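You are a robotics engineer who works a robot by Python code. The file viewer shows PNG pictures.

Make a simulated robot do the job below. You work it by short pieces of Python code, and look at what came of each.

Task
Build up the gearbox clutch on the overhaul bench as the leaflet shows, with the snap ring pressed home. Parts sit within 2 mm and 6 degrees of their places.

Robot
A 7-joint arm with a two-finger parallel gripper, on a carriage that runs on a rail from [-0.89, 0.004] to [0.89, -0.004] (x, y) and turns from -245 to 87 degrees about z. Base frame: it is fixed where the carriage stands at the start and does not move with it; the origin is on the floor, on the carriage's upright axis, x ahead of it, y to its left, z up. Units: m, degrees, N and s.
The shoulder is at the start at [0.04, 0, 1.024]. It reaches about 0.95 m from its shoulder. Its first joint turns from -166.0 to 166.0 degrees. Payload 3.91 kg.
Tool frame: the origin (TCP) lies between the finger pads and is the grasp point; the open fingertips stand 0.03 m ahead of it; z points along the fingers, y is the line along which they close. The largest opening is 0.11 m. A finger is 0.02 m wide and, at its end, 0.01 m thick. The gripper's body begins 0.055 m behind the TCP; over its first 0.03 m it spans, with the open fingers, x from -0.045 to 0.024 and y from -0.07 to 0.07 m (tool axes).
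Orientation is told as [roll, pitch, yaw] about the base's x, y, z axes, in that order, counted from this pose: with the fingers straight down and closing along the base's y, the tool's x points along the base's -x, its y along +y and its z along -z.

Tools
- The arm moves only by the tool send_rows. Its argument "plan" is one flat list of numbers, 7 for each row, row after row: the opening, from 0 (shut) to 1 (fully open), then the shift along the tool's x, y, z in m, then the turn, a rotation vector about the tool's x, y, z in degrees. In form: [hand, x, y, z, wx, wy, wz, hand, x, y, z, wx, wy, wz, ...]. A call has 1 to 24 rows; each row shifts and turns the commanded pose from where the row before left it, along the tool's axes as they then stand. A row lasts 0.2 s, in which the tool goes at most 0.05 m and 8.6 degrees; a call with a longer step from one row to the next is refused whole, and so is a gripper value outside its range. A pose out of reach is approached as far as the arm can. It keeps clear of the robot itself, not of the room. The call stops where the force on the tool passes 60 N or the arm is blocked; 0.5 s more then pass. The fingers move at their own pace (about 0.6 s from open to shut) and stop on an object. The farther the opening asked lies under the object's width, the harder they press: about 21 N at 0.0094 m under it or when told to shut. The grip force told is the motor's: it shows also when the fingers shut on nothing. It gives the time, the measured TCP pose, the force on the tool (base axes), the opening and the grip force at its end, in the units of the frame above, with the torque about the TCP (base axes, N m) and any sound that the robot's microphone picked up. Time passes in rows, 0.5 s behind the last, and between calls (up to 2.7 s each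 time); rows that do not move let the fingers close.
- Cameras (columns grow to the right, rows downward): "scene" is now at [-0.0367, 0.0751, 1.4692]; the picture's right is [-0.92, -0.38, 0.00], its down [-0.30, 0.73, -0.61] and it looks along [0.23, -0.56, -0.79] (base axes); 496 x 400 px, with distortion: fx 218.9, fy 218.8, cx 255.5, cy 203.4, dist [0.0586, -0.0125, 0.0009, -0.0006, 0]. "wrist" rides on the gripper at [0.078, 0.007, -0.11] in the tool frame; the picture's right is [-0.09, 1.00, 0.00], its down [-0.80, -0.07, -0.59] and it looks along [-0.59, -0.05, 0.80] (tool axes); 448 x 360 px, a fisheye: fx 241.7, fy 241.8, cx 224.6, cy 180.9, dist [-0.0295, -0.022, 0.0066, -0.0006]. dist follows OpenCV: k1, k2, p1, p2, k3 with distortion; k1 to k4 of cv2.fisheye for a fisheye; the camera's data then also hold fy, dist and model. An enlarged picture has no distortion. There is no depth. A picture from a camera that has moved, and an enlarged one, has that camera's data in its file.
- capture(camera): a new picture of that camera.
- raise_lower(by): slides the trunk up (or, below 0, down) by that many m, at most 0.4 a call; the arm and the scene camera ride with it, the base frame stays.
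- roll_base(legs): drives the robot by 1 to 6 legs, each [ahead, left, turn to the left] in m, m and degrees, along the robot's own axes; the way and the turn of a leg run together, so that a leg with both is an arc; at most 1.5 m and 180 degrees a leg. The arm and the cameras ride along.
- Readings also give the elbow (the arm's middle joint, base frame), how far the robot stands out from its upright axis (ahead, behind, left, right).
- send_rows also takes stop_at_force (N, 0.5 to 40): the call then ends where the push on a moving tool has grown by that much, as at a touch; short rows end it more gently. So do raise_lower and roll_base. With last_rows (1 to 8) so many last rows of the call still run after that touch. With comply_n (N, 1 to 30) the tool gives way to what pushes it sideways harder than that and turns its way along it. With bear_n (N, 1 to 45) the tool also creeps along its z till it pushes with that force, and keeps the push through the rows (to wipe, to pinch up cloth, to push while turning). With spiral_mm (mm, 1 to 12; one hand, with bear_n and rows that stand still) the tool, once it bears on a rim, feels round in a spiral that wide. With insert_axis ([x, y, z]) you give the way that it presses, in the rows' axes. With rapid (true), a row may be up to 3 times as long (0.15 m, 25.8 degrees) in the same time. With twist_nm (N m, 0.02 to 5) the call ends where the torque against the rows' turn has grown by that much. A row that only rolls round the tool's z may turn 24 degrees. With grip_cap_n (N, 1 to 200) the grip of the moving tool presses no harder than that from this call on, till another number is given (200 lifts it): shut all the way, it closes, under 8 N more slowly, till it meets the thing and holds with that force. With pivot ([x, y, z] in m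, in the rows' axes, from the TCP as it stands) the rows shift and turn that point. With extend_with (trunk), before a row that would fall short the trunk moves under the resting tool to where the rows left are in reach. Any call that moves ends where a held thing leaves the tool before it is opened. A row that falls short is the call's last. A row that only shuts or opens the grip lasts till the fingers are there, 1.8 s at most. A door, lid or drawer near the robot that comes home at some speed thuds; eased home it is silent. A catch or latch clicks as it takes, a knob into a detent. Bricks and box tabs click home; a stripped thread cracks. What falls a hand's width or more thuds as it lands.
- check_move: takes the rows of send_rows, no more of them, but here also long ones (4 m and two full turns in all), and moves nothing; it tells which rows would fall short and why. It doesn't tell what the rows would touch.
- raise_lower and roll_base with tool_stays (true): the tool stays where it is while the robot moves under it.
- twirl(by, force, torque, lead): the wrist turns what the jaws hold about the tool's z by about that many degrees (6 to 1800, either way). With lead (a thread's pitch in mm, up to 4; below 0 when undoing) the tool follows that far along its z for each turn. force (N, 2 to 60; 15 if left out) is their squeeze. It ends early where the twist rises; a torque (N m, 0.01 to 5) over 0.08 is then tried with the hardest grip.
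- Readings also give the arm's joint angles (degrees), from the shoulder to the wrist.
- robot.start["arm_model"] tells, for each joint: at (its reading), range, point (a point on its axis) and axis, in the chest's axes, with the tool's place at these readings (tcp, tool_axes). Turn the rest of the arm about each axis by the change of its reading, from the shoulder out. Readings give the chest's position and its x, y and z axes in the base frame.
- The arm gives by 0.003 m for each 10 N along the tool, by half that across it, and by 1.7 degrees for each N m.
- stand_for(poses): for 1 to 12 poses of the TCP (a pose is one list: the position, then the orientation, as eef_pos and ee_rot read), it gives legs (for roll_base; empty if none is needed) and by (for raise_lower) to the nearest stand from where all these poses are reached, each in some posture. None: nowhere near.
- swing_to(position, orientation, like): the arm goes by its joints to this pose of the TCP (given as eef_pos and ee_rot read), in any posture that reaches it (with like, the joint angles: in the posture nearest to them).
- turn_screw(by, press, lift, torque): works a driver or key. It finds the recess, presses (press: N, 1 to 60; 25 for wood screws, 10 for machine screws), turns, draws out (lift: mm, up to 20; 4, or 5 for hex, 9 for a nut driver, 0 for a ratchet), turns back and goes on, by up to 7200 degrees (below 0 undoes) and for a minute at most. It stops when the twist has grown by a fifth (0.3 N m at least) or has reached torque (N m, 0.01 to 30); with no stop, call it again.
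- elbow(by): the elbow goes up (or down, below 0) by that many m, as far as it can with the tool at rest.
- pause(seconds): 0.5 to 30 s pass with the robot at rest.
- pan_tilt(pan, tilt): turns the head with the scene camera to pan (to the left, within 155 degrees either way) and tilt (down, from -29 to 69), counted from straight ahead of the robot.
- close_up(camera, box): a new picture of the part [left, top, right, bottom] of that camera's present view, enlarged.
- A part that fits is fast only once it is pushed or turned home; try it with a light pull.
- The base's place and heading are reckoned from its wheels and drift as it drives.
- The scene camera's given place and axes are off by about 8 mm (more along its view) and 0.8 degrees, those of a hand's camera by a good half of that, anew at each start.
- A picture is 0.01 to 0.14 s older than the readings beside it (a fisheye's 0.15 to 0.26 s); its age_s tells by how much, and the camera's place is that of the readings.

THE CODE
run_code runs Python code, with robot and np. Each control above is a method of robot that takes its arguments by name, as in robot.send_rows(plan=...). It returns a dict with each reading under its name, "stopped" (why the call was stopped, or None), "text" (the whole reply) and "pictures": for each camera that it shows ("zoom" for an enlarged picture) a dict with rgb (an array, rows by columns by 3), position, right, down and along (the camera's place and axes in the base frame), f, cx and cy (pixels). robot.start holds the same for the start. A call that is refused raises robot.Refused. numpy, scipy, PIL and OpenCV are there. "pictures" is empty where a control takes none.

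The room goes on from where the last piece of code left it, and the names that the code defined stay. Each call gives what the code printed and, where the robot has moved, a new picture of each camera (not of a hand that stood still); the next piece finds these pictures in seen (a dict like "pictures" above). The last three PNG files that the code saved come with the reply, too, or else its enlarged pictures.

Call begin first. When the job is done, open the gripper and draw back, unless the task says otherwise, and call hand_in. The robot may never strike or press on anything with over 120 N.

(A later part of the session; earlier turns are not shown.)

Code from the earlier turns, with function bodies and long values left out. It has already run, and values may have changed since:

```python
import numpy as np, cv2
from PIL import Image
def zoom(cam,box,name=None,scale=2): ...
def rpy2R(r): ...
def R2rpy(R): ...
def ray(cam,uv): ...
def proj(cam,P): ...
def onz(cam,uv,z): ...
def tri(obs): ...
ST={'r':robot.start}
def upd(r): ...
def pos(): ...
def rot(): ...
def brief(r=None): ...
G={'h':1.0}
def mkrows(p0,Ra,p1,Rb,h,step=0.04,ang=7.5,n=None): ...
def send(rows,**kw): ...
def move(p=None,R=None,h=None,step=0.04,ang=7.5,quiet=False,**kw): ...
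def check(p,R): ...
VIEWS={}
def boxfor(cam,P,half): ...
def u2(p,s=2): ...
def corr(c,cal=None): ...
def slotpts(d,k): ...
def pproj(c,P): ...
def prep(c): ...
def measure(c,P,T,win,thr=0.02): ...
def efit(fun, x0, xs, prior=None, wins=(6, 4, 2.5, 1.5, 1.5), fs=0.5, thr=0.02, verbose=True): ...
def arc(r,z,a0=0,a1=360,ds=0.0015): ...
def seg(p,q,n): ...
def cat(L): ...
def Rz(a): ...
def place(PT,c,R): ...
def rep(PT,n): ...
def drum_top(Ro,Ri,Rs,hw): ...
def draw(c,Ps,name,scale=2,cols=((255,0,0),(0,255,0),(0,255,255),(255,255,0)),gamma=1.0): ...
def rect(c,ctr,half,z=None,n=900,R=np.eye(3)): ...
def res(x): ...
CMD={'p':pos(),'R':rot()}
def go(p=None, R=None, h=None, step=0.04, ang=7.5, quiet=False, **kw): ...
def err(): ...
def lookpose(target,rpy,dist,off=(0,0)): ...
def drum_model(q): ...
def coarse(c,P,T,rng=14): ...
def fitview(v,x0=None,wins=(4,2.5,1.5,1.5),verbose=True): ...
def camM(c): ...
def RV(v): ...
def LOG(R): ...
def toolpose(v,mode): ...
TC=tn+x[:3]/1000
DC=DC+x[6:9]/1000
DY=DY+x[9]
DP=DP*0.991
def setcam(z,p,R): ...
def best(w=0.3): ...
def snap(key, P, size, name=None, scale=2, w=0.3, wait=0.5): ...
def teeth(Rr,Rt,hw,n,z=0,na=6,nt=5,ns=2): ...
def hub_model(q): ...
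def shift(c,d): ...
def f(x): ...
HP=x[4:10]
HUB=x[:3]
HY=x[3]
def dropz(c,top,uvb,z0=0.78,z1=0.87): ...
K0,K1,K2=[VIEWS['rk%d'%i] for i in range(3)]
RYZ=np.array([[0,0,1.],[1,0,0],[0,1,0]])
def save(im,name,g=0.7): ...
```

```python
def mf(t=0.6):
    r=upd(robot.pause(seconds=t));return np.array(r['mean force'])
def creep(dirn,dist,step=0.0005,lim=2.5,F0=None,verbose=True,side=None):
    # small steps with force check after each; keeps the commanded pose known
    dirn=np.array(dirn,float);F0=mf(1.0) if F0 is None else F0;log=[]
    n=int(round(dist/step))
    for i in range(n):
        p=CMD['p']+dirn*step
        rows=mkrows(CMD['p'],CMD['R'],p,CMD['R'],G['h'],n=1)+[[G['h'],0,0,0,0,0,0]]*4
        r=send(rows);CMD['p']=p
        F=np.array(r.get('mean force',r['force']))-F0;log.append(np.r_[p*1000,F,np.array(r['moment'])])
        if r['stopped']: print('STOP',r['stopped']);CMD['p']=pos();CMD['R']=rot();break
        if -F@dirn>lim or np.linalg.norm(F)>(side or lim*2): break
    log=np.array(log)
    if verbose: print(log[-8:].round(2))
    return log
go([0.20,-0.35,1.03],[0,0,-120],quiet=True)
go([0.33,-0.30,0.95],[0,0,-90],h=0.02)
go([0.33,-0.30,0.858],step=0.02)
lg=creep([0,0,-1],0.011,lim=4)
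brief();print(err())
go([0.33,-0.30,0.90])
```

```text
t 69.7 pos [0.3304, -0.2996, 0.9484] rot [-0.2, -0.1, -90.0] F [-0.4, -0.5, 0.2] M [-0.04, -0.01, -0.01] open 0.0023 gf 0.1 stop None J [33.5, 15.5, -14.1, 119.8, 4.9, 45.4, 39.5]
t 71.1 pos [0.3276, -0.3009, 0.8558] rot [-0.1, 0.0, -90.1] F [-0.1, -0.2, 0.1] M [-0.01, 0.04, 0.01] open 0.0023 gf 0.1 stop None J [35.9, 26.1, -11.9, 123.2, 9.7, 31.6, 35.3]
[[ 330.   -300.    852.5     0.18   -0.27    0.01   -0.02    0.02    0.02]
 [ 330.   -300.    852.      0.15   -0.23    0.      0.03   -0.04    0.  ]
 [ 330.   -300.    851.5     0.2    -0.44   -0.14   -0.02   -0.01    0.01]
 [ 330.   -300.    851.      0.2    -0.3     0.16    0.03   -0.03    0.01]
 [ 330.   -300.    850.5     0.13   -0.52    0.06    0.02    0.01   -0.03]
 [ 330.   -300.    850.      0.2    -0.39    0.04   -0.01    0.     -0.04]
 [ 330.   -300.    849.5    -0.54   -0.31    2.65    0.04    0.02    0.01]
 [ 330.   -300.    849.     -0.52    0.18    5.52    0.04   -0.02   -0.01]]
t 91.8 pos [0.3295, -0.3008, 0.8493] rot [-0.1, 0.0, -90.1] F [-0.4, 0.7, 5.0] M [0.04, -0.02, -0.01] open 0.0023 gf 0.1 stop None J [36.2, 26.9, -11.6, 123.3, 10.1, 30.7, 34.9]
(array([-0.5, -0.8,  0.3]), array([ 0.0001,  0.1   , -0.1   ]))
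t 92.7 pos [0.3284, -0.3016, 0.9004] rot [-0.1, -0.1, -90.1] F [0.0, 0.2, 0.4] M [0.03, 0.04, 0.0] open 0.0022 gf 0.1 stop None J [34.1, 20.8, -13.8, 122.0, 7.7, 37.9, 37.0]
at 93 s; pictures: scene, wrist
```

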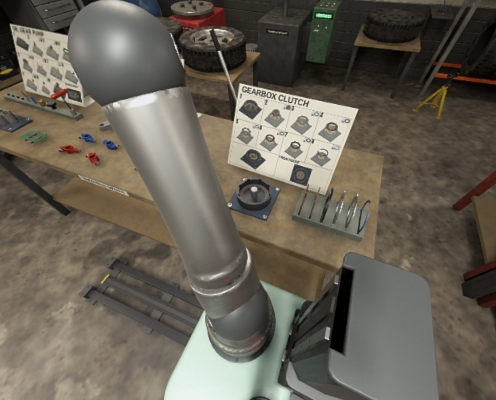

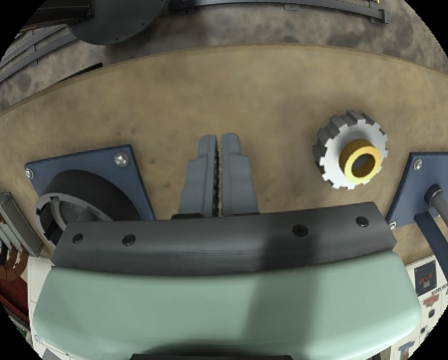

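```python
TIP=0.029;BZ=0.821
go([0.33,-0.30,0.93],quiet=True)
go([HUB[0],HUB[1],0.93],[0,0,-86.2],h=0.55)
go([HUB[0],HUB[1],0.895],step=0.015)
z=snap('hg0',HUB,0.06,'a.png')
def fit_hub(c,x0,wins=(6,4,2.5,1.5,1.5),tilt=False,mask=None):
    # x: centre(3), yaw, tilt x,y
    M=hub_model(HP)
    def f(x):
        PT=place(M,x[:3],RV([x[4],x[5],0])@Rz(x[3]));return [(c,*PT)]
    x=efit(f,np.r_[x0[:4],0,0],[1e-3]*3+[1]*3,prior=lambda x:x[4:6]*(0.1 if tilt else 30),wins=wins)
    return x,f(x)[0][1]
x,P=fit_hub(z,np.r_[HUB,HY]);print(x);draw(z,[P],'a.png');
```

```text
t 94.5 pos [0.4474, -0.3336, 0.9276] rot [-0.2, 0.2, -86.6] F [-0.2, 0.1, 0.2] M [-0.01, -0.03, 0.0] open 0.0613 gf 0.1 stop None J [30.3, 31.0, -12.0, 98.9, 8.1, 51.3, 40.7]
t 95.5 pos [0.4458, -0.3328, 0.8942] rot [-0.1, 0.1, -86.6] F [0.0, 0.3, 0.2] M [0.03, -0.01, -0.03] open 0.0613 gf 0.0 stop None J [30.8, 33.8, -11.5, 100.4, 9.0, 46.8, 39.8]
edges 298 of 300 med|e| 0.094 inl 1.0
[   0.4476   -0.3316    0.8432 -176.3296   -0.0052    0.0012]
at 96 s; pictures: scene, wrist, a.png
```

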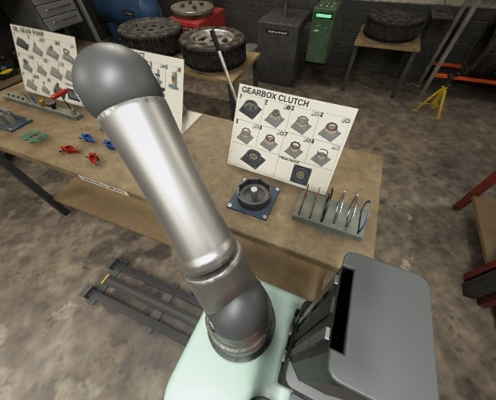

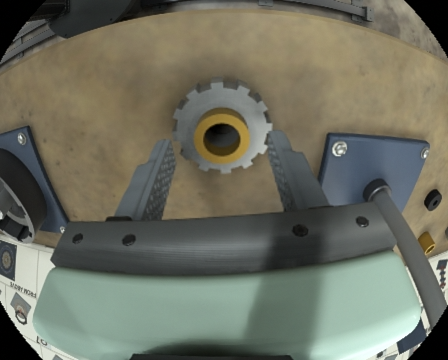

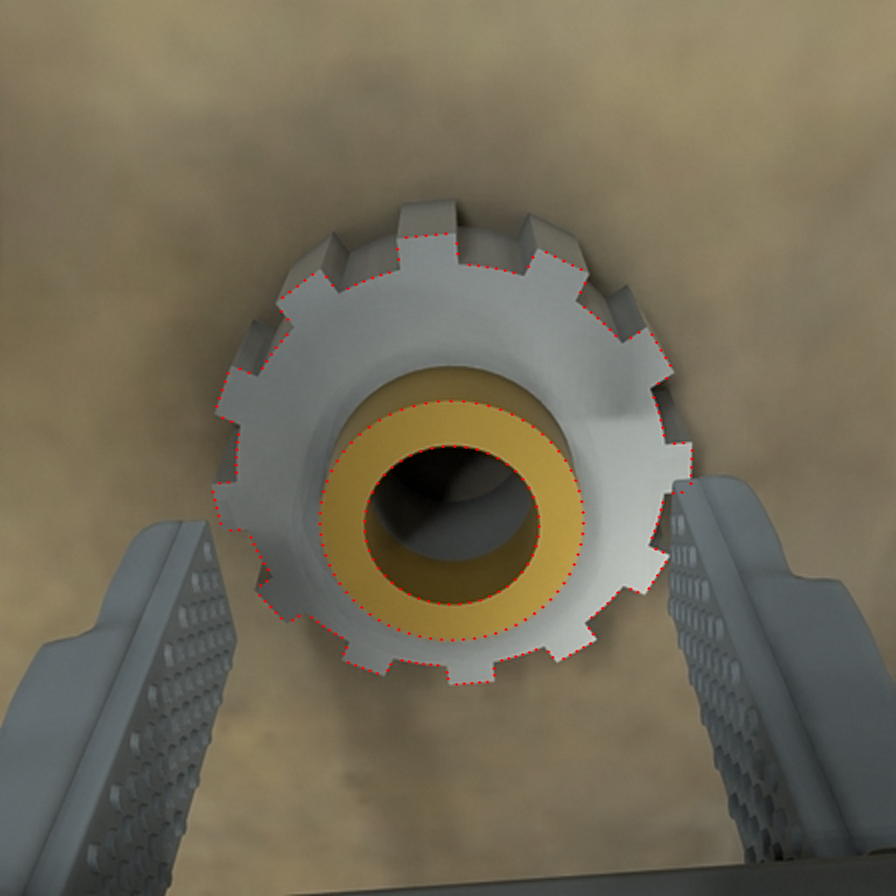

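```python
zt=setcam(z,np.zeros(3),np.eye(3))
def onplane(c,uv,p0,n):
    d=ray(c,uv);n=np.array(n,float);t=((np.array(p0)-c['position'])@n)/(d@n);return c['position']+d*t[:,None]
print(onplane(zt,u2([(205,520),(237,640)]),[0,-0.0306,0],[0,1,0]),onplane(zt,u2([(673,481),(667,600)]),[0,0.0306,0],[0,1,0]))
print(onplane(zt,u2([(205,520),(237,640),(673,481),(667,600)]),[0,0,TIP],[0,0,1]))
dd=x[:3]-z['tp'];print(dd)
tgt=CMD['p']+dd+[0,0,TIP+0.0015]
go(tgt,step=0.005)
z=snap('hg1',HUB,0.06);x,P=fit_hub(z,x);print(x,z['tR'].T@(x[:3]-z['tp']));draw(z,[P],'a.png');
```

```text
[[ 0.012  -0.0306  0.0251]
 [-0.0074 -0.0306  0.0262]] [[ 0.0116  0.0306  0.0257]
 [-0.0077  0.0306  0.0281]]
[[ 0.0101 -0.0317  0.029 ]
 [-0.0092 -0.0314  0.029 ]
 [ 0.01    0.0312  0.029 ]
 [-0.0082  0.0307  0.029 ]]
[ 0.0007  0.0015 -0.0516]
t 97.3 pos [0.4461, -0.3339, 0.8734] rot [-0.1, 0.1, -86.6] F [0.3, 0.3, -0.5] M [0.0, 0.0, -0.01] open 0.0613 gf 0.0 stop None J [30.9, 35.8, -11.2, 101.0, 9.6, 44.3, 39.5]
edges 285 of 300 med|e| 0.112 inl 0.96
[   0.4473   -0.332     0.8433 -176.3448   -0.0068    0.0011] [ 0.0004 -0.0001  0.0305]
at 98 s; pictures: scene, wrist, a.png
```

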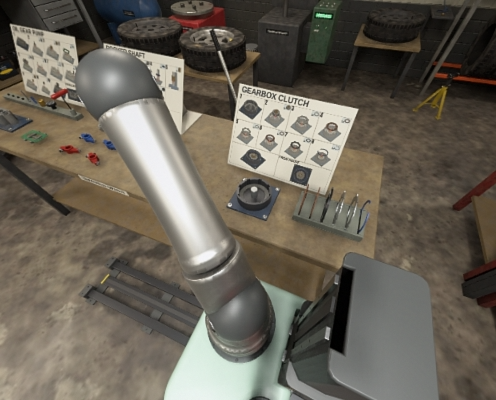

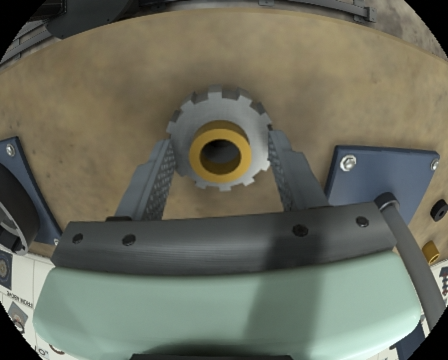

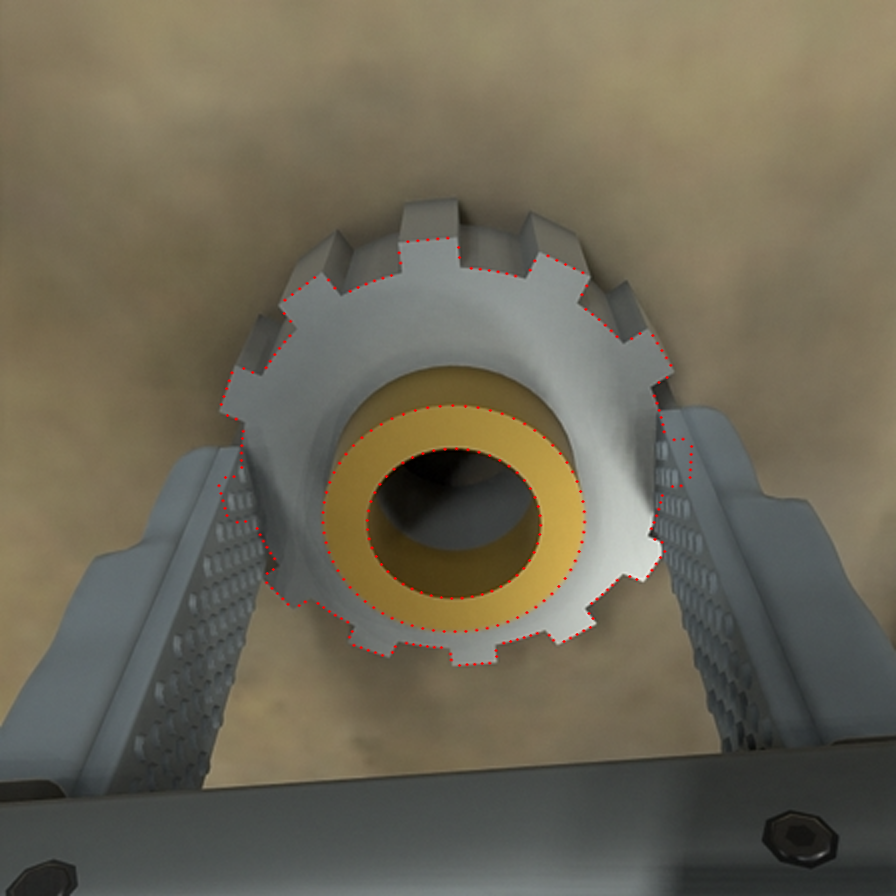

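```python
go(h=0.38,quiet=True);go(h=0.0)
F0=mf();print(F0)
go(CMD['p']+[0,0,0.01],step=0.004);print(mf())
go(CMD['p']+[0,0,0.075],step=0.02)
z=snap('hg2',CMD['p']-[0,0,0.03],0.06)
x,P=fit_hub(z,np.r_[z['tp']+z['tR']@[0.0004,0,0.0305],x[3]],tilt=True);hin=z['tR'].T@(x[:3]-z['tp']);print(x,hin,R2rpy(z['tR']));draw(z,[P],'a.png')
if ST['r']['opening']>0.03:
    go([DC[0],DC[1],0.955],[0,0,-90],step=0.025)
    z=snap('hd0',DC,0.08,'b.png')
```

```text
t 99.5 pos [0.446, -0.3339, 0.8736] rot [0.1, 0.2, -86.5] F [-0.5, 0.0, 0.5] M [-0.04, 0.19, 0.01] open 0.0376 gf 21.6 stop None J [30.9, 35.8, -11.2, 101.0, 9.6, 44.3, 39.5]
[-0.17 -0.34  0.72]
t 101.2 pos [0.4465, -0.3335, 0.8839] rot [0.0, 0.3, -86.5] F [-0.2, 0.1, -6.2] M [-0.02, 0.0, -0.01] open 0.0376 gf 21.3 stop None J [30.7, 34.7, -11.4, 100.8, 9.4, 45.6, 39.7]
[-0.42  0.22 -6.26]
t 103.0 pos [0.4474, -0.3319, 0.9569] rot [0.0, 0.3, -86.5] F [-0.2, -0.8, -6.3] M [-0.04, 0.0, -0.04] open 0.0376 gf 21.0 stop None J [29.5, 28.6, -12.9, 97.6, 7.7, 54.9, 41.1]
edges 272 of 300 med|e| 0.096 inl 0.96
[   0.4477   -0.3314    0.9278 -176.264    -0.0737   -0.0948] [ 0.0004 -0.0002  0.0306] [  0.0001   0.1    -86.35  ]
t 106.3 pos [0.1688, -0.3911, 0.9543] rot [-0.2, -0.1, -90.0] F [-0.4, 0.8, -5.6] M [0.02, 0.0, -0.03] open 0.0376 gf 21.1 stop None J [53.6, 14.5, -20.5, 120.7, 6.9, 45.9, 11.7]
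at 107 s; pictures: scene, wrist, a.png, b.png
```

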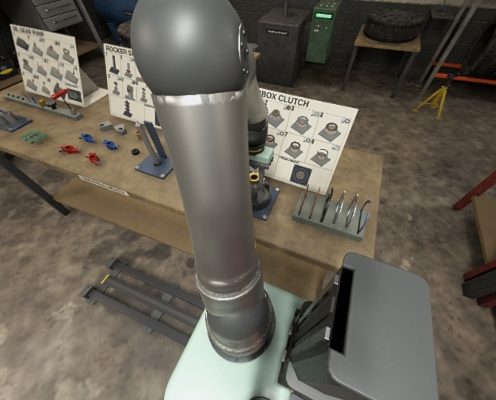

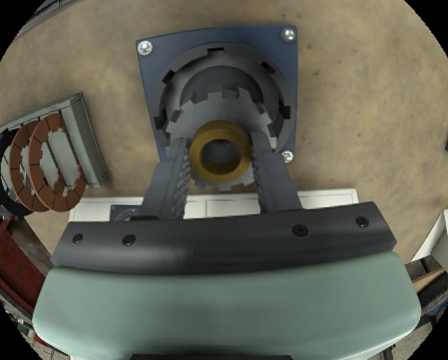

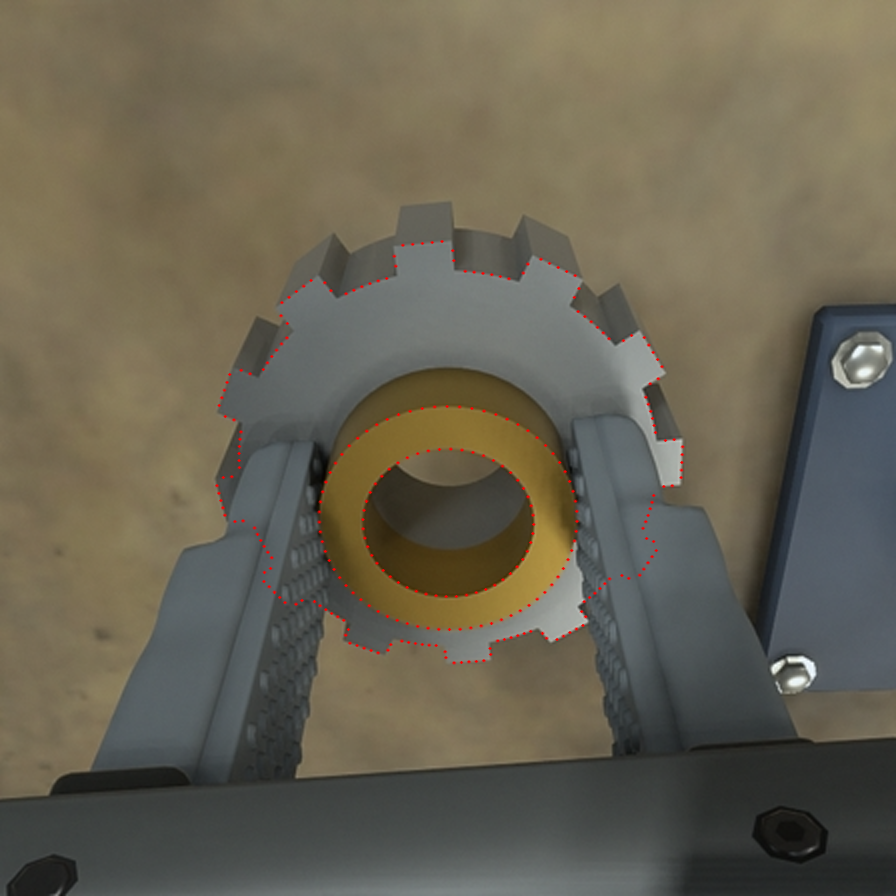

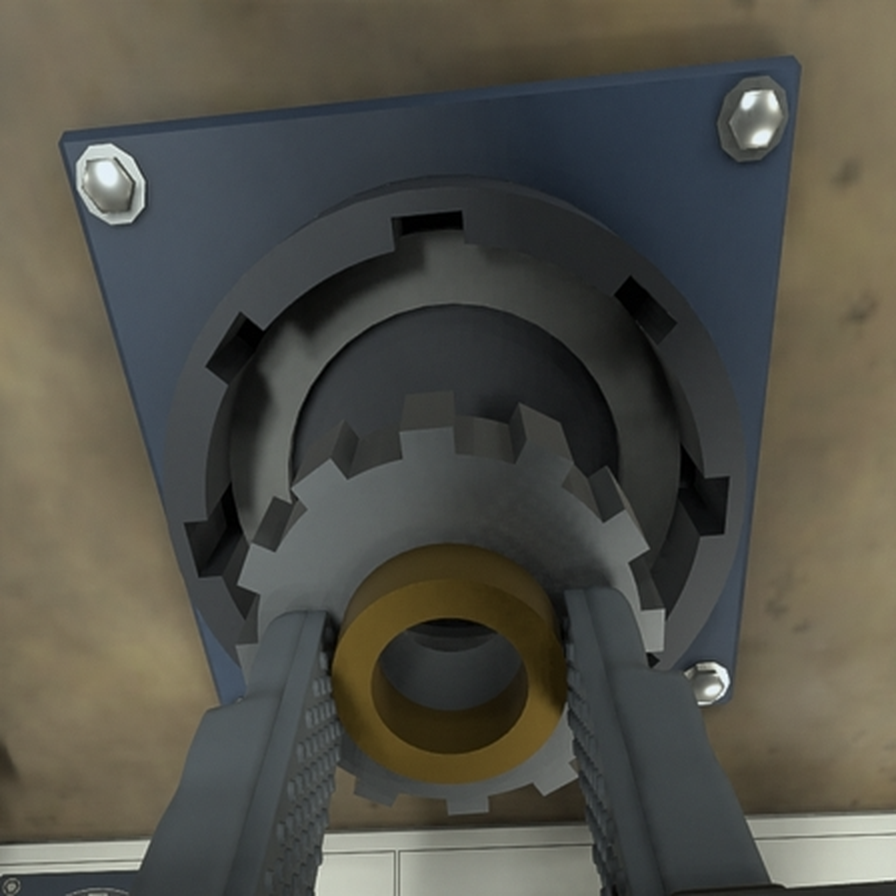

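```python
def raybox(o,d,lo,hi):
    with np.errstate(divide='ignore',invalid='ignore'):
        t1=(np.array(lo)-o)/d;t2=(np.array(hi)-o)/d
    tn_=np.minimum(t1,t2).max(1);tf=np.maximum(t1,t2).min(1)
    return (tn_<tf)&(tn_<1)&(tf>0)
def vis_hand(c,P,m=0.001):
    o=c['tR'].T@(c['position']-c['tp']);d=(P-c['position'])@c['tR'];w=c['open']/2
    hid=raybox(o,d,[-0.05,-0.075,-0.12],[0.027,0.075,-0.054])
    for s in (1,-1):
        for th,z0,z1 in ((0.0105,0.0,0.0295),(0.016,-0.06,0.004)):
            ys=sorted([s*(w-m),s*(w+th+m)])
            hid|=raybox(o,d,[-0.0102-m,ys[0],z0],[0.0102+m,ys[1],z1+m*0.3])
    return ~hid
def vis_disc(c,P,ctr,n,r1,r0=-1):
    # not hidden by an annulus
    o=c['position'];d=P-o;t=((ctr-o)@n)/(d@n);q=o+d*t[:,None]-ctr;rr=np.linalg.norm(q,axis=1)
    return ~((t>0)&(t<1)&(rr<r1)&(rr>r0))
DM_top=drum_top(*DP[:4]);DM_led=arc(DP[4],DP[5],0,360,120);DM_post=arc(DP[6],DP[7],0,360,60)
UP=np.array([0,0,1.])
def fit_drum(c,parts,occ=None,x0=None,wins=(6,4,2.5,1.5,1.5),wt=3,verbose=True):
    M=cat(parts);x0=np.r_[DC,DY,0,0] if x0 is None else x0
    P0=place(M,x0[:3],Rz(x0[3]))[0];mask=vis_hand(c,P0)
    if occ: mask&=occ(P0)
    def f(x): return [(c,*place(M,x[:3],RV([x[4],x[5],0])@Rz(x[3])),mask)]
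    x=efit(f,x0,[1e-3]*3+[1]*3,prior=lambda x:x[4:6]*wt,wins=wins,verbose=verbose)
    return x,f(x)[0][1][mask]
def hubdrum(name):
    z=snap('hd',DC,0.08)
    xh,Ph=fit_hub(z,np.r_[z['tp']+z['tR']@hin,0],tilt=True,wins=(3,2,1.5,1.5))
    occ=lambda P:vis_disc(z,P,xh[:3],UP,0.039)&vis_disc(z,P,xh[:3]-[0,0,0.022],UP,0.039)
    xd,Pd=fit_drum(z,[DM_top,DM_led],occ)
    draw(z,[Ph,Pd],name);print('hub',xh,'\ndrum',xd,'\nd mm',(xd[:3]-xh[:3])*1000)
    return xh,xd
xh,xd=hubdrum('a.png')
d=xd[:3]-xh[:3]
go(CMD['p']+[d[0],d[1],d[2]+0.0082+0.022+0.004],step=0.006)
xh,xd=hubdrum('b.png')
```

```text
edges 267 of 300 med|e| 0.097 inl 0.96
edges 263 of 484 med|e| 0.1 inl 0.97
hub [ 0.1685 -0.3904  0.9242  0.0809 -0.1641  0.0295] 
drum [ 0.1693 -0.3908  0.8681 -0.21    0.044   0.0035] 
d mm [  0.7467  -0.4356 -56.1527]
t 108.4 pos [0.1679, -0.3916, 0.9328] rot [-0.2, -0.1, -90.0] F [-0.2, 0.6, -6.0] M [0.0, 0.01, 0.0] open 0.0376 gf 21.0 stop None J [54.2, 17.1, -20.0, 121.6, 8.4, 42.5, 10.4]
edges 270 of 300 med|e| 0.098 inl 0.95
edges 276 of 484 med|e| 0.085 inl 0.98
hub [ 0.1688 -0.3909  0.9025  0.082  -0.1885  0.0398] 
drum [ 0.1688 -0.3897  0.8687 -0.2046  0.0775  0.011 ] 
d mm [  0.0276   1.1286 -33.8619]
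at 109 s; pictures: scene, wrist, a.png, b.png
```

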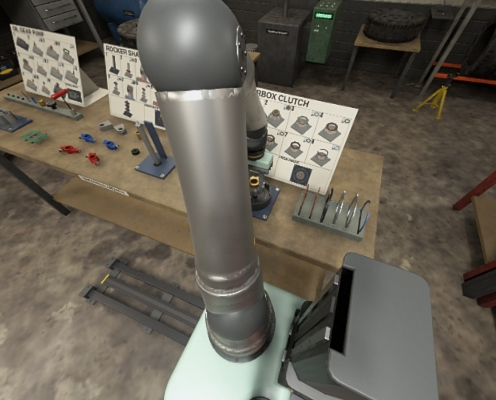

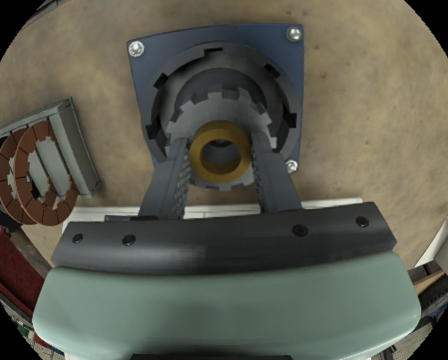

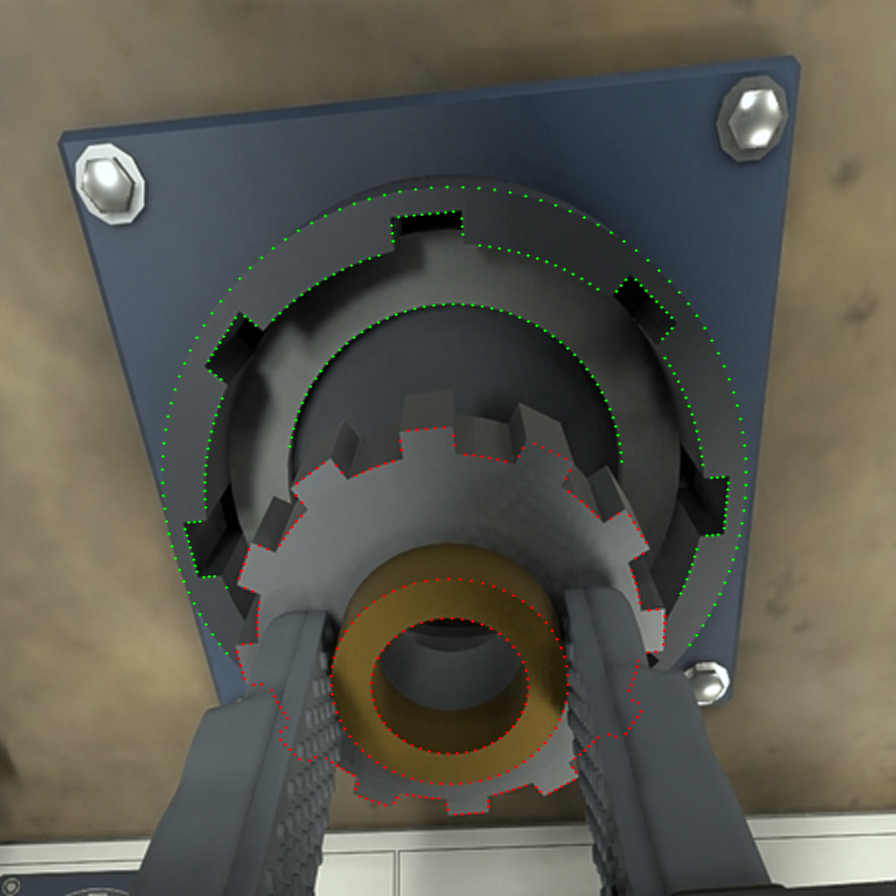

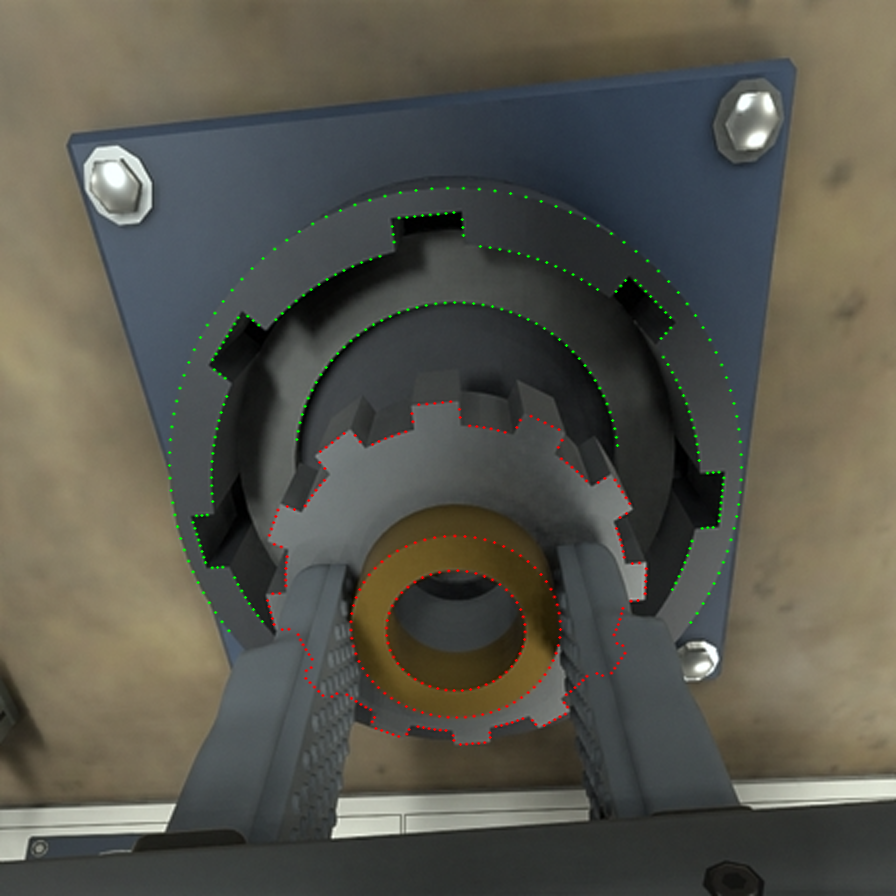

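```python
for i in range(3):
    d=xd[:3]-xh[:3]
    if np.hypot(*d[:2])<0.00025: break
    go(CMD['p']+[d[0],d[1],0],quiet=True);xh,xd=hubdrum('a.png')
F0=mf(1.5);print(F0)
lg=creep([0,0,-1],0.010,step=0.001,lim=3,F0=F0)
xh,xd=hubdrum('b.png')
```

```text
edges 272 of 300 med|e| 0.104 inl 0.94
edges 272 of 484 med|e| 0.097 inl 0.99
hub [ 0.1685 -0.3898  0.9024  0.0622 -0.1707  0.0955] 
drum [ 0.1688 -0.3894  0.8683 -0.2009  0.0817  0.0065] 
d mm [  0.3287   0.3318 -34.0204]
edges 274 of 300 med|e| 0.102 inl 0.95
edges 272 of 484 med|e| 0.1 inl 0.99
hub [ 0.1695 -0.3892  0.9021  0.0776 -0.1568  0.0697] 
drum [ 0.1692 -0.39    0.8681 -0.2047  0.0874  0.0084] 
d mm [ -0.2837  -0.8708 -34.0598]
edges 270 of 300 med|e| 0.097 inl 0.95
edges 275 of 484 med|e| 0.094 inl 0.98
hub [ 0.1692 -0.3909  0.9027  0.0793 -0.1883  0.0448] 
drum [ 0.1693 -0.39    0.8686 -0.1985  0.0775  0.0106] 
d mm [  0.1029   0.8826 -34.1754]
[ 0.04 -0.05 -6.37]
[[ 169.55 -390.45  930.05    0.22    0.04    0.12    0.03    0.01   -0.02]
 [ 169.55 -390.45  929.05    0.1     0.28    0.25    0.      0.03    0.  ]
 [ 169.55 -390.45  928.05    0.03   -0.13    0.35    0.      0.02   -0.02]
 [ 169.55 -390.45  927.05    0.23    0.76    0.61    0.05    0.02   -0.02]
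 [ 169.55 -390.45  926.05    0.01    1.07    2.38    0.08    0.06    0.03]
 [ 169.55 -390.45  925.05   -0.38    0.74    0.26    0.06    0.04    0.  ]
 [ 169.55 -390.45  924.05   -0.33    0.53   -0.19    0.01    0.08   -0.03]
 [ 169.55 -390.45  923.05    0.03    0.67    0.24    0.03    0.01   -0.03]]
edges 275 of 300 med|e| 0.111 inl 0.95
edges 302 of 484 med|e| 0.096 inl 0.97
hub [ 0.1693 -0.3901  0.8923  0.1391  0.0947  0.0743] 
drum [ 0.1692 -0.3899  0.8683 -0.2056  0.0891 -0.0146] 
d mm [ -0.0875   0.1273 -23.9914]
at 125 s; pictures: scene, wrist, a.png, b.png
```

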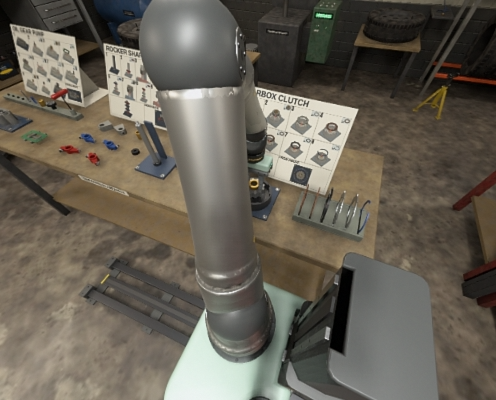

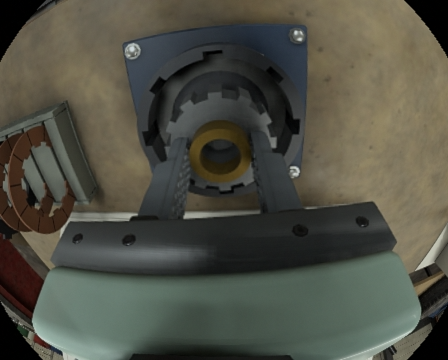

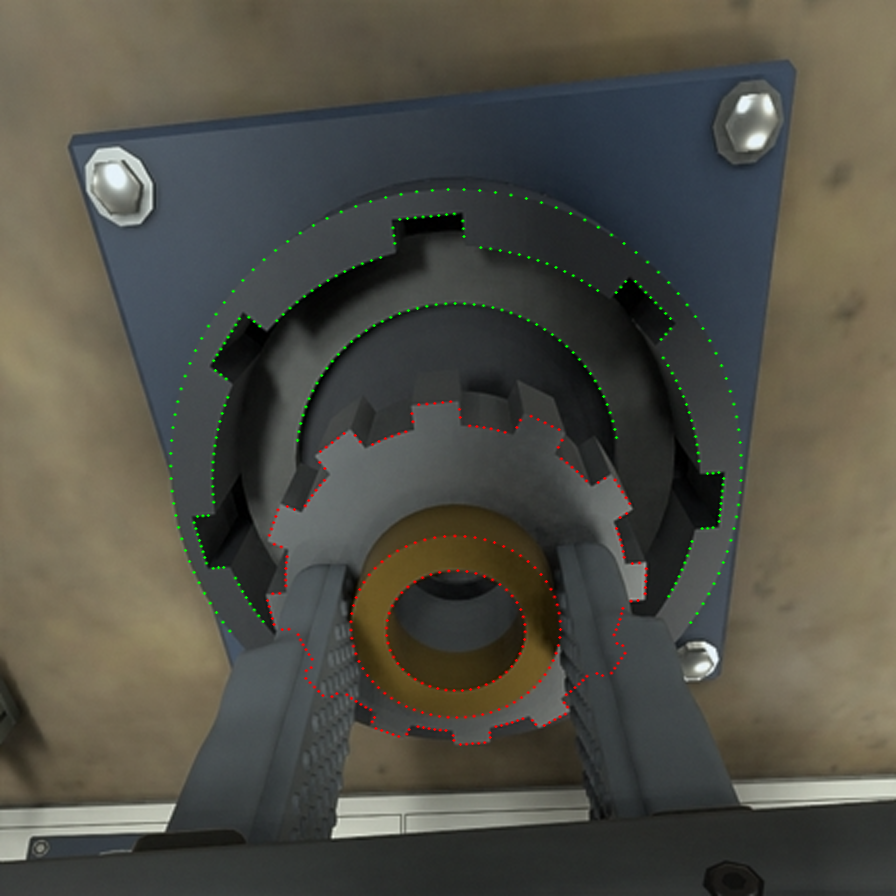

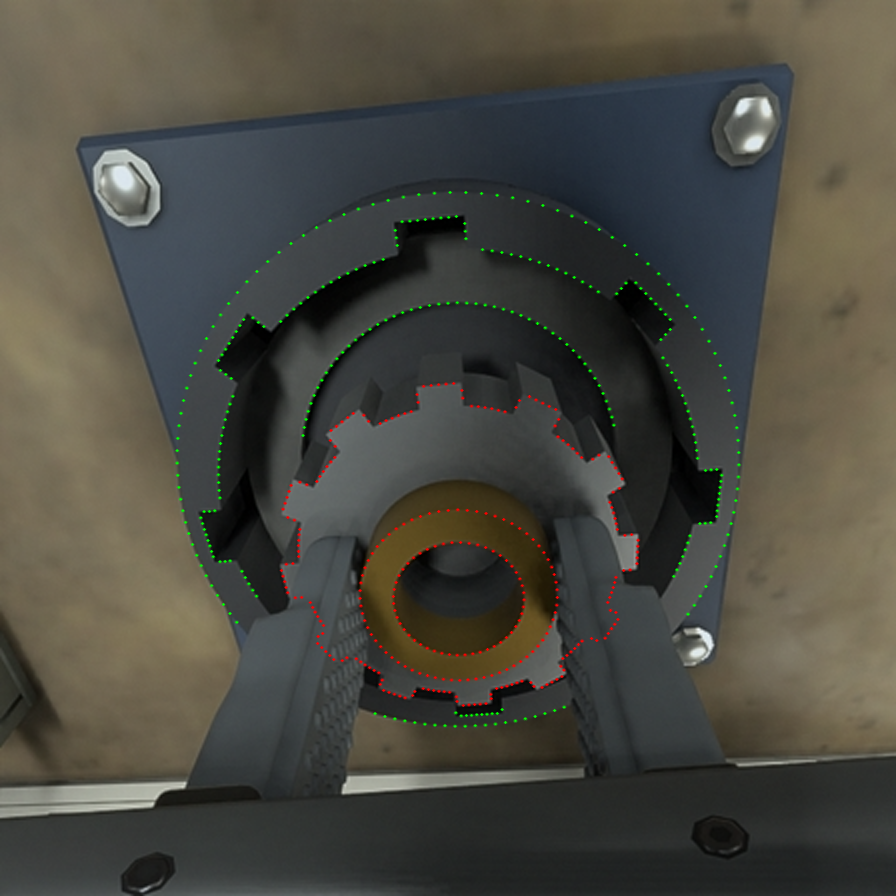

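```python
go(CMD['p']+[0,0.0002,-0.022],step=0.002)
print(mf()-F0)
lg=creep([0,0,-1],0.018,step=0.001,lim=8,F0=F0)
xh,xd=hubdrum('b.png')
```

```text
t 127.5 pos [0.1687, -0.3905, 0.9014] rot [-0.2, -0.1, -90.0] F [-0.1, 0.5, -6.1] M [0.03, 0.03, -0.01] open 0.0376 gf 21.9 stop None J [55.1, 20.5, -19.1, 123.1, 10.5, 37.9, 8.6]
[-0.5   0.16 -0.21]
[[ 169.55 -390.25  893.05   -0.15    0.43    0.27    0.05    0.03    0.02]
 [ 169.55 -390.25  892.05   -0.21    0.53    0.21   -0.02    0.02   -0.02]
 [ 169.55 -390.25  891.05   -0.43    0.54    0.44   -0.03    0.03    0.03]
 [ 169.55 -390.25  890.05   -0.11    0.72    0.29   -0.03    0.      0.  ]
 [ 169.55 -390.25  889.05   -0.89    0.56    1.49    0.03   -0.06    0.02]
 [ 169.55 -390.25  888.05   -0.52    0.55    2.69   -0.06   -0.09   -0.04]
 [ 169.55 -390.25  887.05   -0.57    0.52    6.1     0.03    0.19   -0.06]
 [ 169.55 -390.25  886.05   -0.53    0.34    9.11   -0.01   -0.12    0.04]]
edges 262 of 300 med|e| 0.179 inl 0.9
edges 268 of 484 med|e| 0.093 inl 0.99
hub [ 0.1691 -0.3897  0.8562  0.1284 -0.05   -0.0794] 
drum [ 0.169  -0.3897  0.8658 -0.1841  0.1396  0.0404] 
d mm [-0.0892 -0.0218  9.5788]
at 145 s; pictures: scene, wrist, b.png
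```

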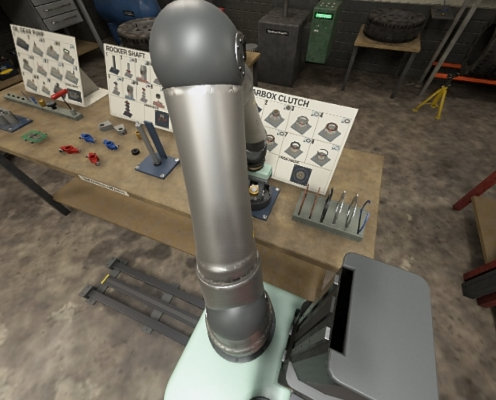

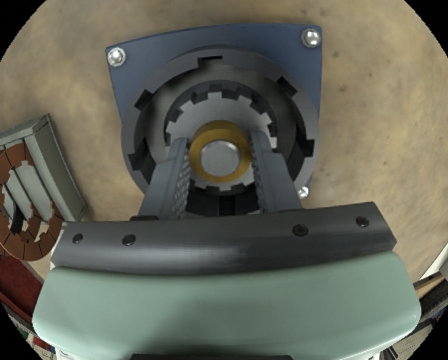

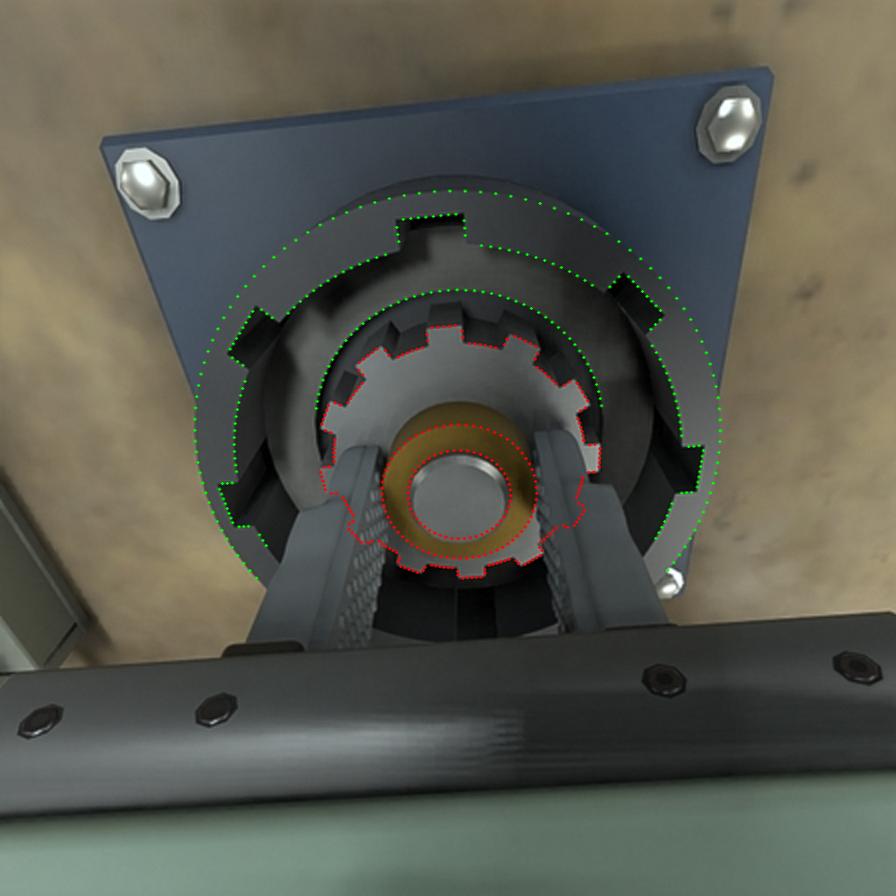

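```python
go(CMD['p']+[0,0,0.0012],quiet=True)
go(h=0.46);go(CMD['p']+[0,0,0.08],step=0.015)
go(h=1.0,quiet=True)
z=snap('hd1',DC,0.075)
xh,Ph=fit_hub(z,np.r_[DC-[0,0,0.01],0],tilt=True)
xd,Pd=fit_drum(z,[DM_top,DM_post]);print(xh,xd,(xd-xh)[:3]*1000);draw(z,[Ph,Pd],'a.png')
go([0.10,-0.39,1.03],h=0.22)
go([-0.1205,-0.407,1.02],step=0.03)
z=snap('s1a',[-0.12,-0.407,0.90],0.075,'b.png')
```

```text
t 146.5 pos [0.1691, -0.3902, 0.8879] rot [-0.1, -0.1, -90.0] F [0.3, 0.3, 0.3] M [0.02, 0.03, 0.0] open 0.0506 gf 0.1 stop None J [55.7, 22.0, -18.5, 123.5, 11.6, 36.0, 7.7]
t 148.1 pos [0.1687, -0.3918, 0.9674] rot [-0.1, -0.1, -90.0] F [-0.2, -0.5, 0.0] M [-0.02, -0.02, -0.01] open 0.0506 gf 0.1 stop None J [52.7, 13.5, -21.4, 119.6, 6.5, 47.9, 12.1]
edges 300 of 300 med|e| 0.121 inl 0.92
edges 407 of 424 med|e| 0.088 inl 0.98
[ 0.1689 -0.3892  0.8587  0.1511 -0.0173 -0.0837] [ 0.1687 -0.3894  0.8684 -0.2154  0.043   0.0265] [-0.1397 -0.1862  9.6481]
t 150.5 pos [0.0989, -0.391, 1.0292] rot [0.1, -0.1, -90.0] F [-0.1, -0.7, 0.2] M [-0.01, 0.02, 0.0] open 0.0243 gf 0.1 stop None J [57.2, 5.8, -25.7, 117.9, 3.1, 56.7, 5.4]
t 152.5 pos [-0.1213, -0.4064, 1.0187] rot [0.1, -0.1, -90.0] F [0.6, -0.1, 0.4] M [0.0, -0.01, 0.04] open 0.0243 gf 0.0 stop None J [79.1, 14.4, -37.5, 111.2, 10.5, 57.7, -31.5]
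at 153 s; pictures: scene, wrist, a.png, b.png
```

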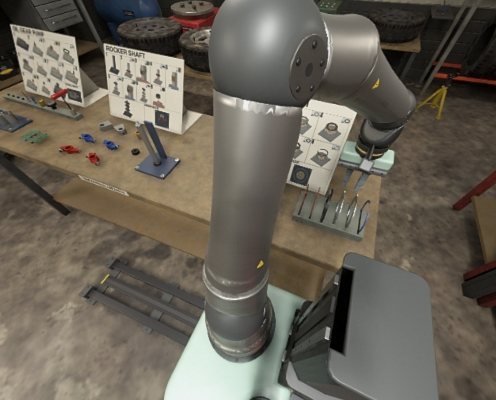

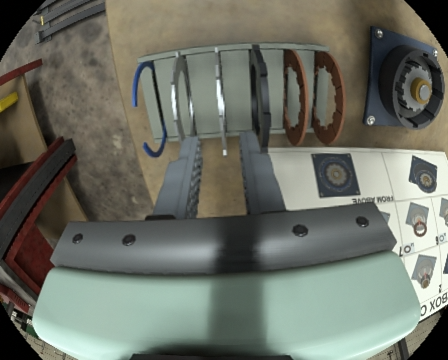

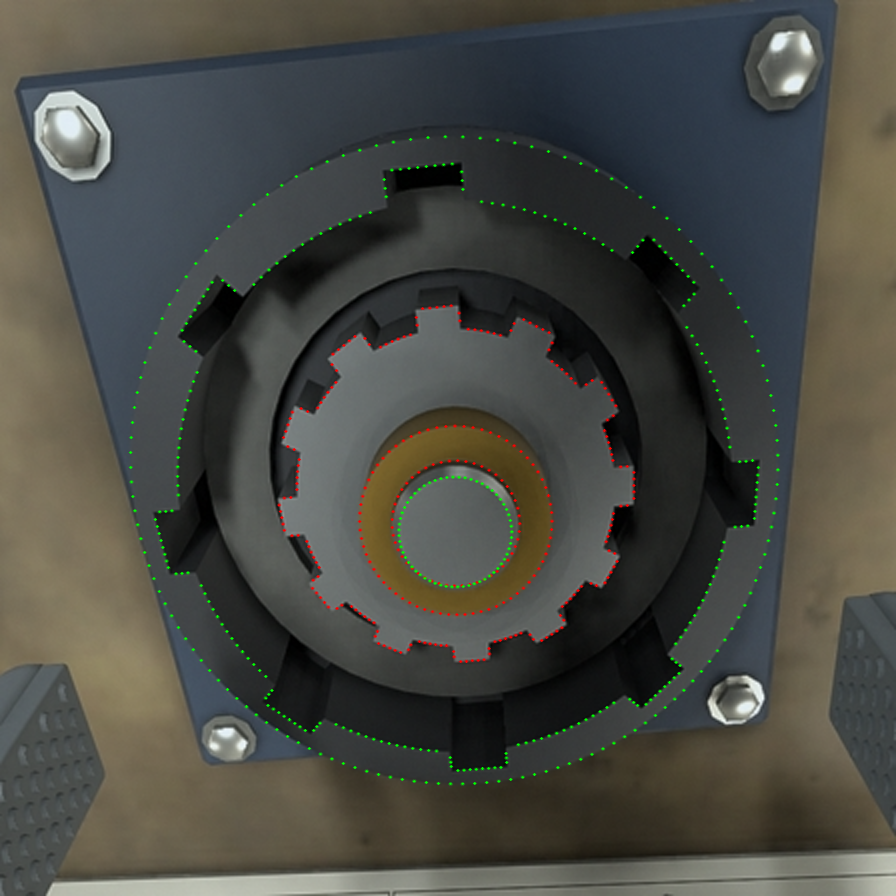

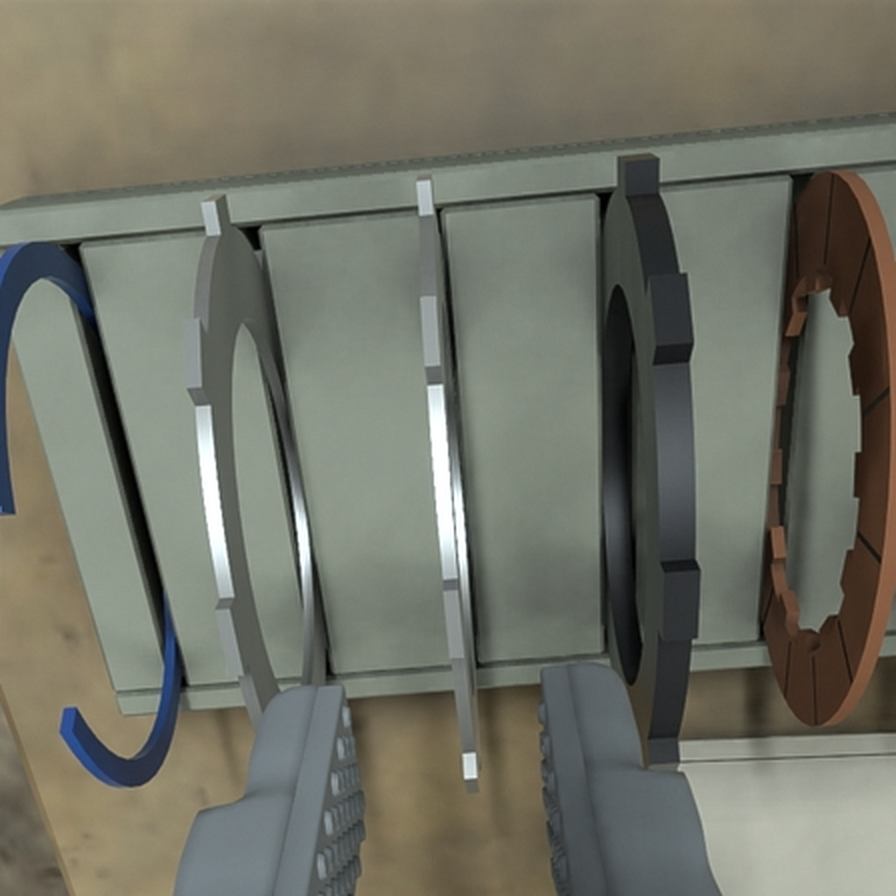

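```python
print(onz(z,u2([(444,591),(458,590),(449,659),(463,658)]),0.9445))
RL1=np.array([[1,0,0],[0,0,1],[0,-1,0.]]).T   # cols: x_tool,y_tool,z_tool
RL2=np.array([[-1,0,0],[0,0,-1],[0,-1,0.]]).T
def checkpath(wps):
    p,R=CMD['p'],CMD['R'];rows=[]
    for p1,R1,n in wps:
        R1=np.array(R1,float);R1=rpy2R(R1) if R1.shape==(3,) else R1;p1=np.array(p1,float)
        rows+=mkrows(p,R,p1,R1,G['h'],n=n);p,R=p1,R1
    r=robot.check_move(plan=[float(x) for row in rows for x in row]);print(r['text'])
for RL in (RL1,RL2):
    print(np.linalg.det(RL),R2rpy(RL))
    checkpath([([-0.12,-0.40,1.10],[0,0,-90],1),([0.38,-0.28,1.08],[0,0,-90],4),([0.40,-0.21,0.98],RL,12),([0.40,-0.21,0.823],RL,4)])
```

```text
[[-0.1214 -0.4035  0.9445]
 [-0.1191 -0.4035  0.9445]
 [-0.1218 -0.4156  0.9445]
 [-0.1194 -0.4156  0.9445]]
1.0 [ 90.   0. 180.]
would fall short: row 20, 21 (row 20: the arm would meet the robot's body; short by 0.01 m and 0.0 degrees; another posture of the arm reaches the last pose; with extend_with the robot looks for a place from which the rows are in reach)
1.0 [-90.   0.   0.]
every row is in reach
at 153 s; pictures: scene, wrist
```

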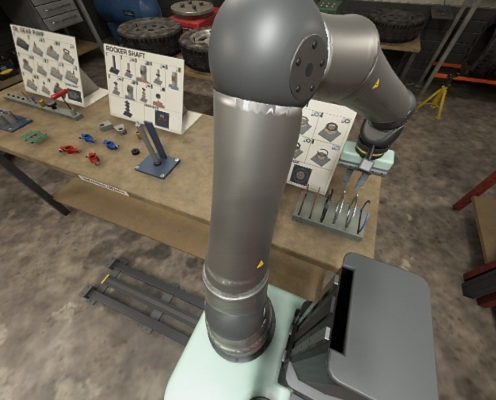

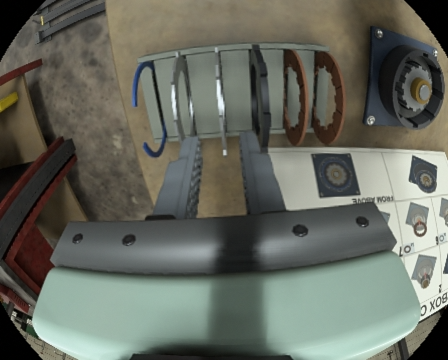

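```python
go([-0.1204,-0.409,0.985],[0,0,-90.3],step=0.012,h=0.18)
go([-0.1204,-0.409,0.955],step=0.005)
z=snap('s1b',CMD['p']-[0,0,0.03],0.04,'a.png');print(mf())
```

```text
t 154.0 pos [-0.1218, -0.4101, 0.9829] rot [0.1, -0.3, -90.5] F [-0.2, -0.3, 0.1] M [-0.01, 0.0, 0.02] open 0.0201 gf 0.0 stop None J [80.3, 17.8, -36.6, 113.4, 13.4, 52.8, -33.3]
t 155.6 pos [-0.1227, -0.409, 0.9547] rot [0.0, -0.3, -90.5] F [0.3, 0.5, -0.1] M [-0.02, -0.01, 0.0] open 0.0201 gf 0.1 stop None J [81.7, 20.5, -35.5, 115.4, 15.8, 48.7, -35.5]
[-0.09 -0.34 -0.09]
at 157 s; pictures: scene, wrist, a.png
```

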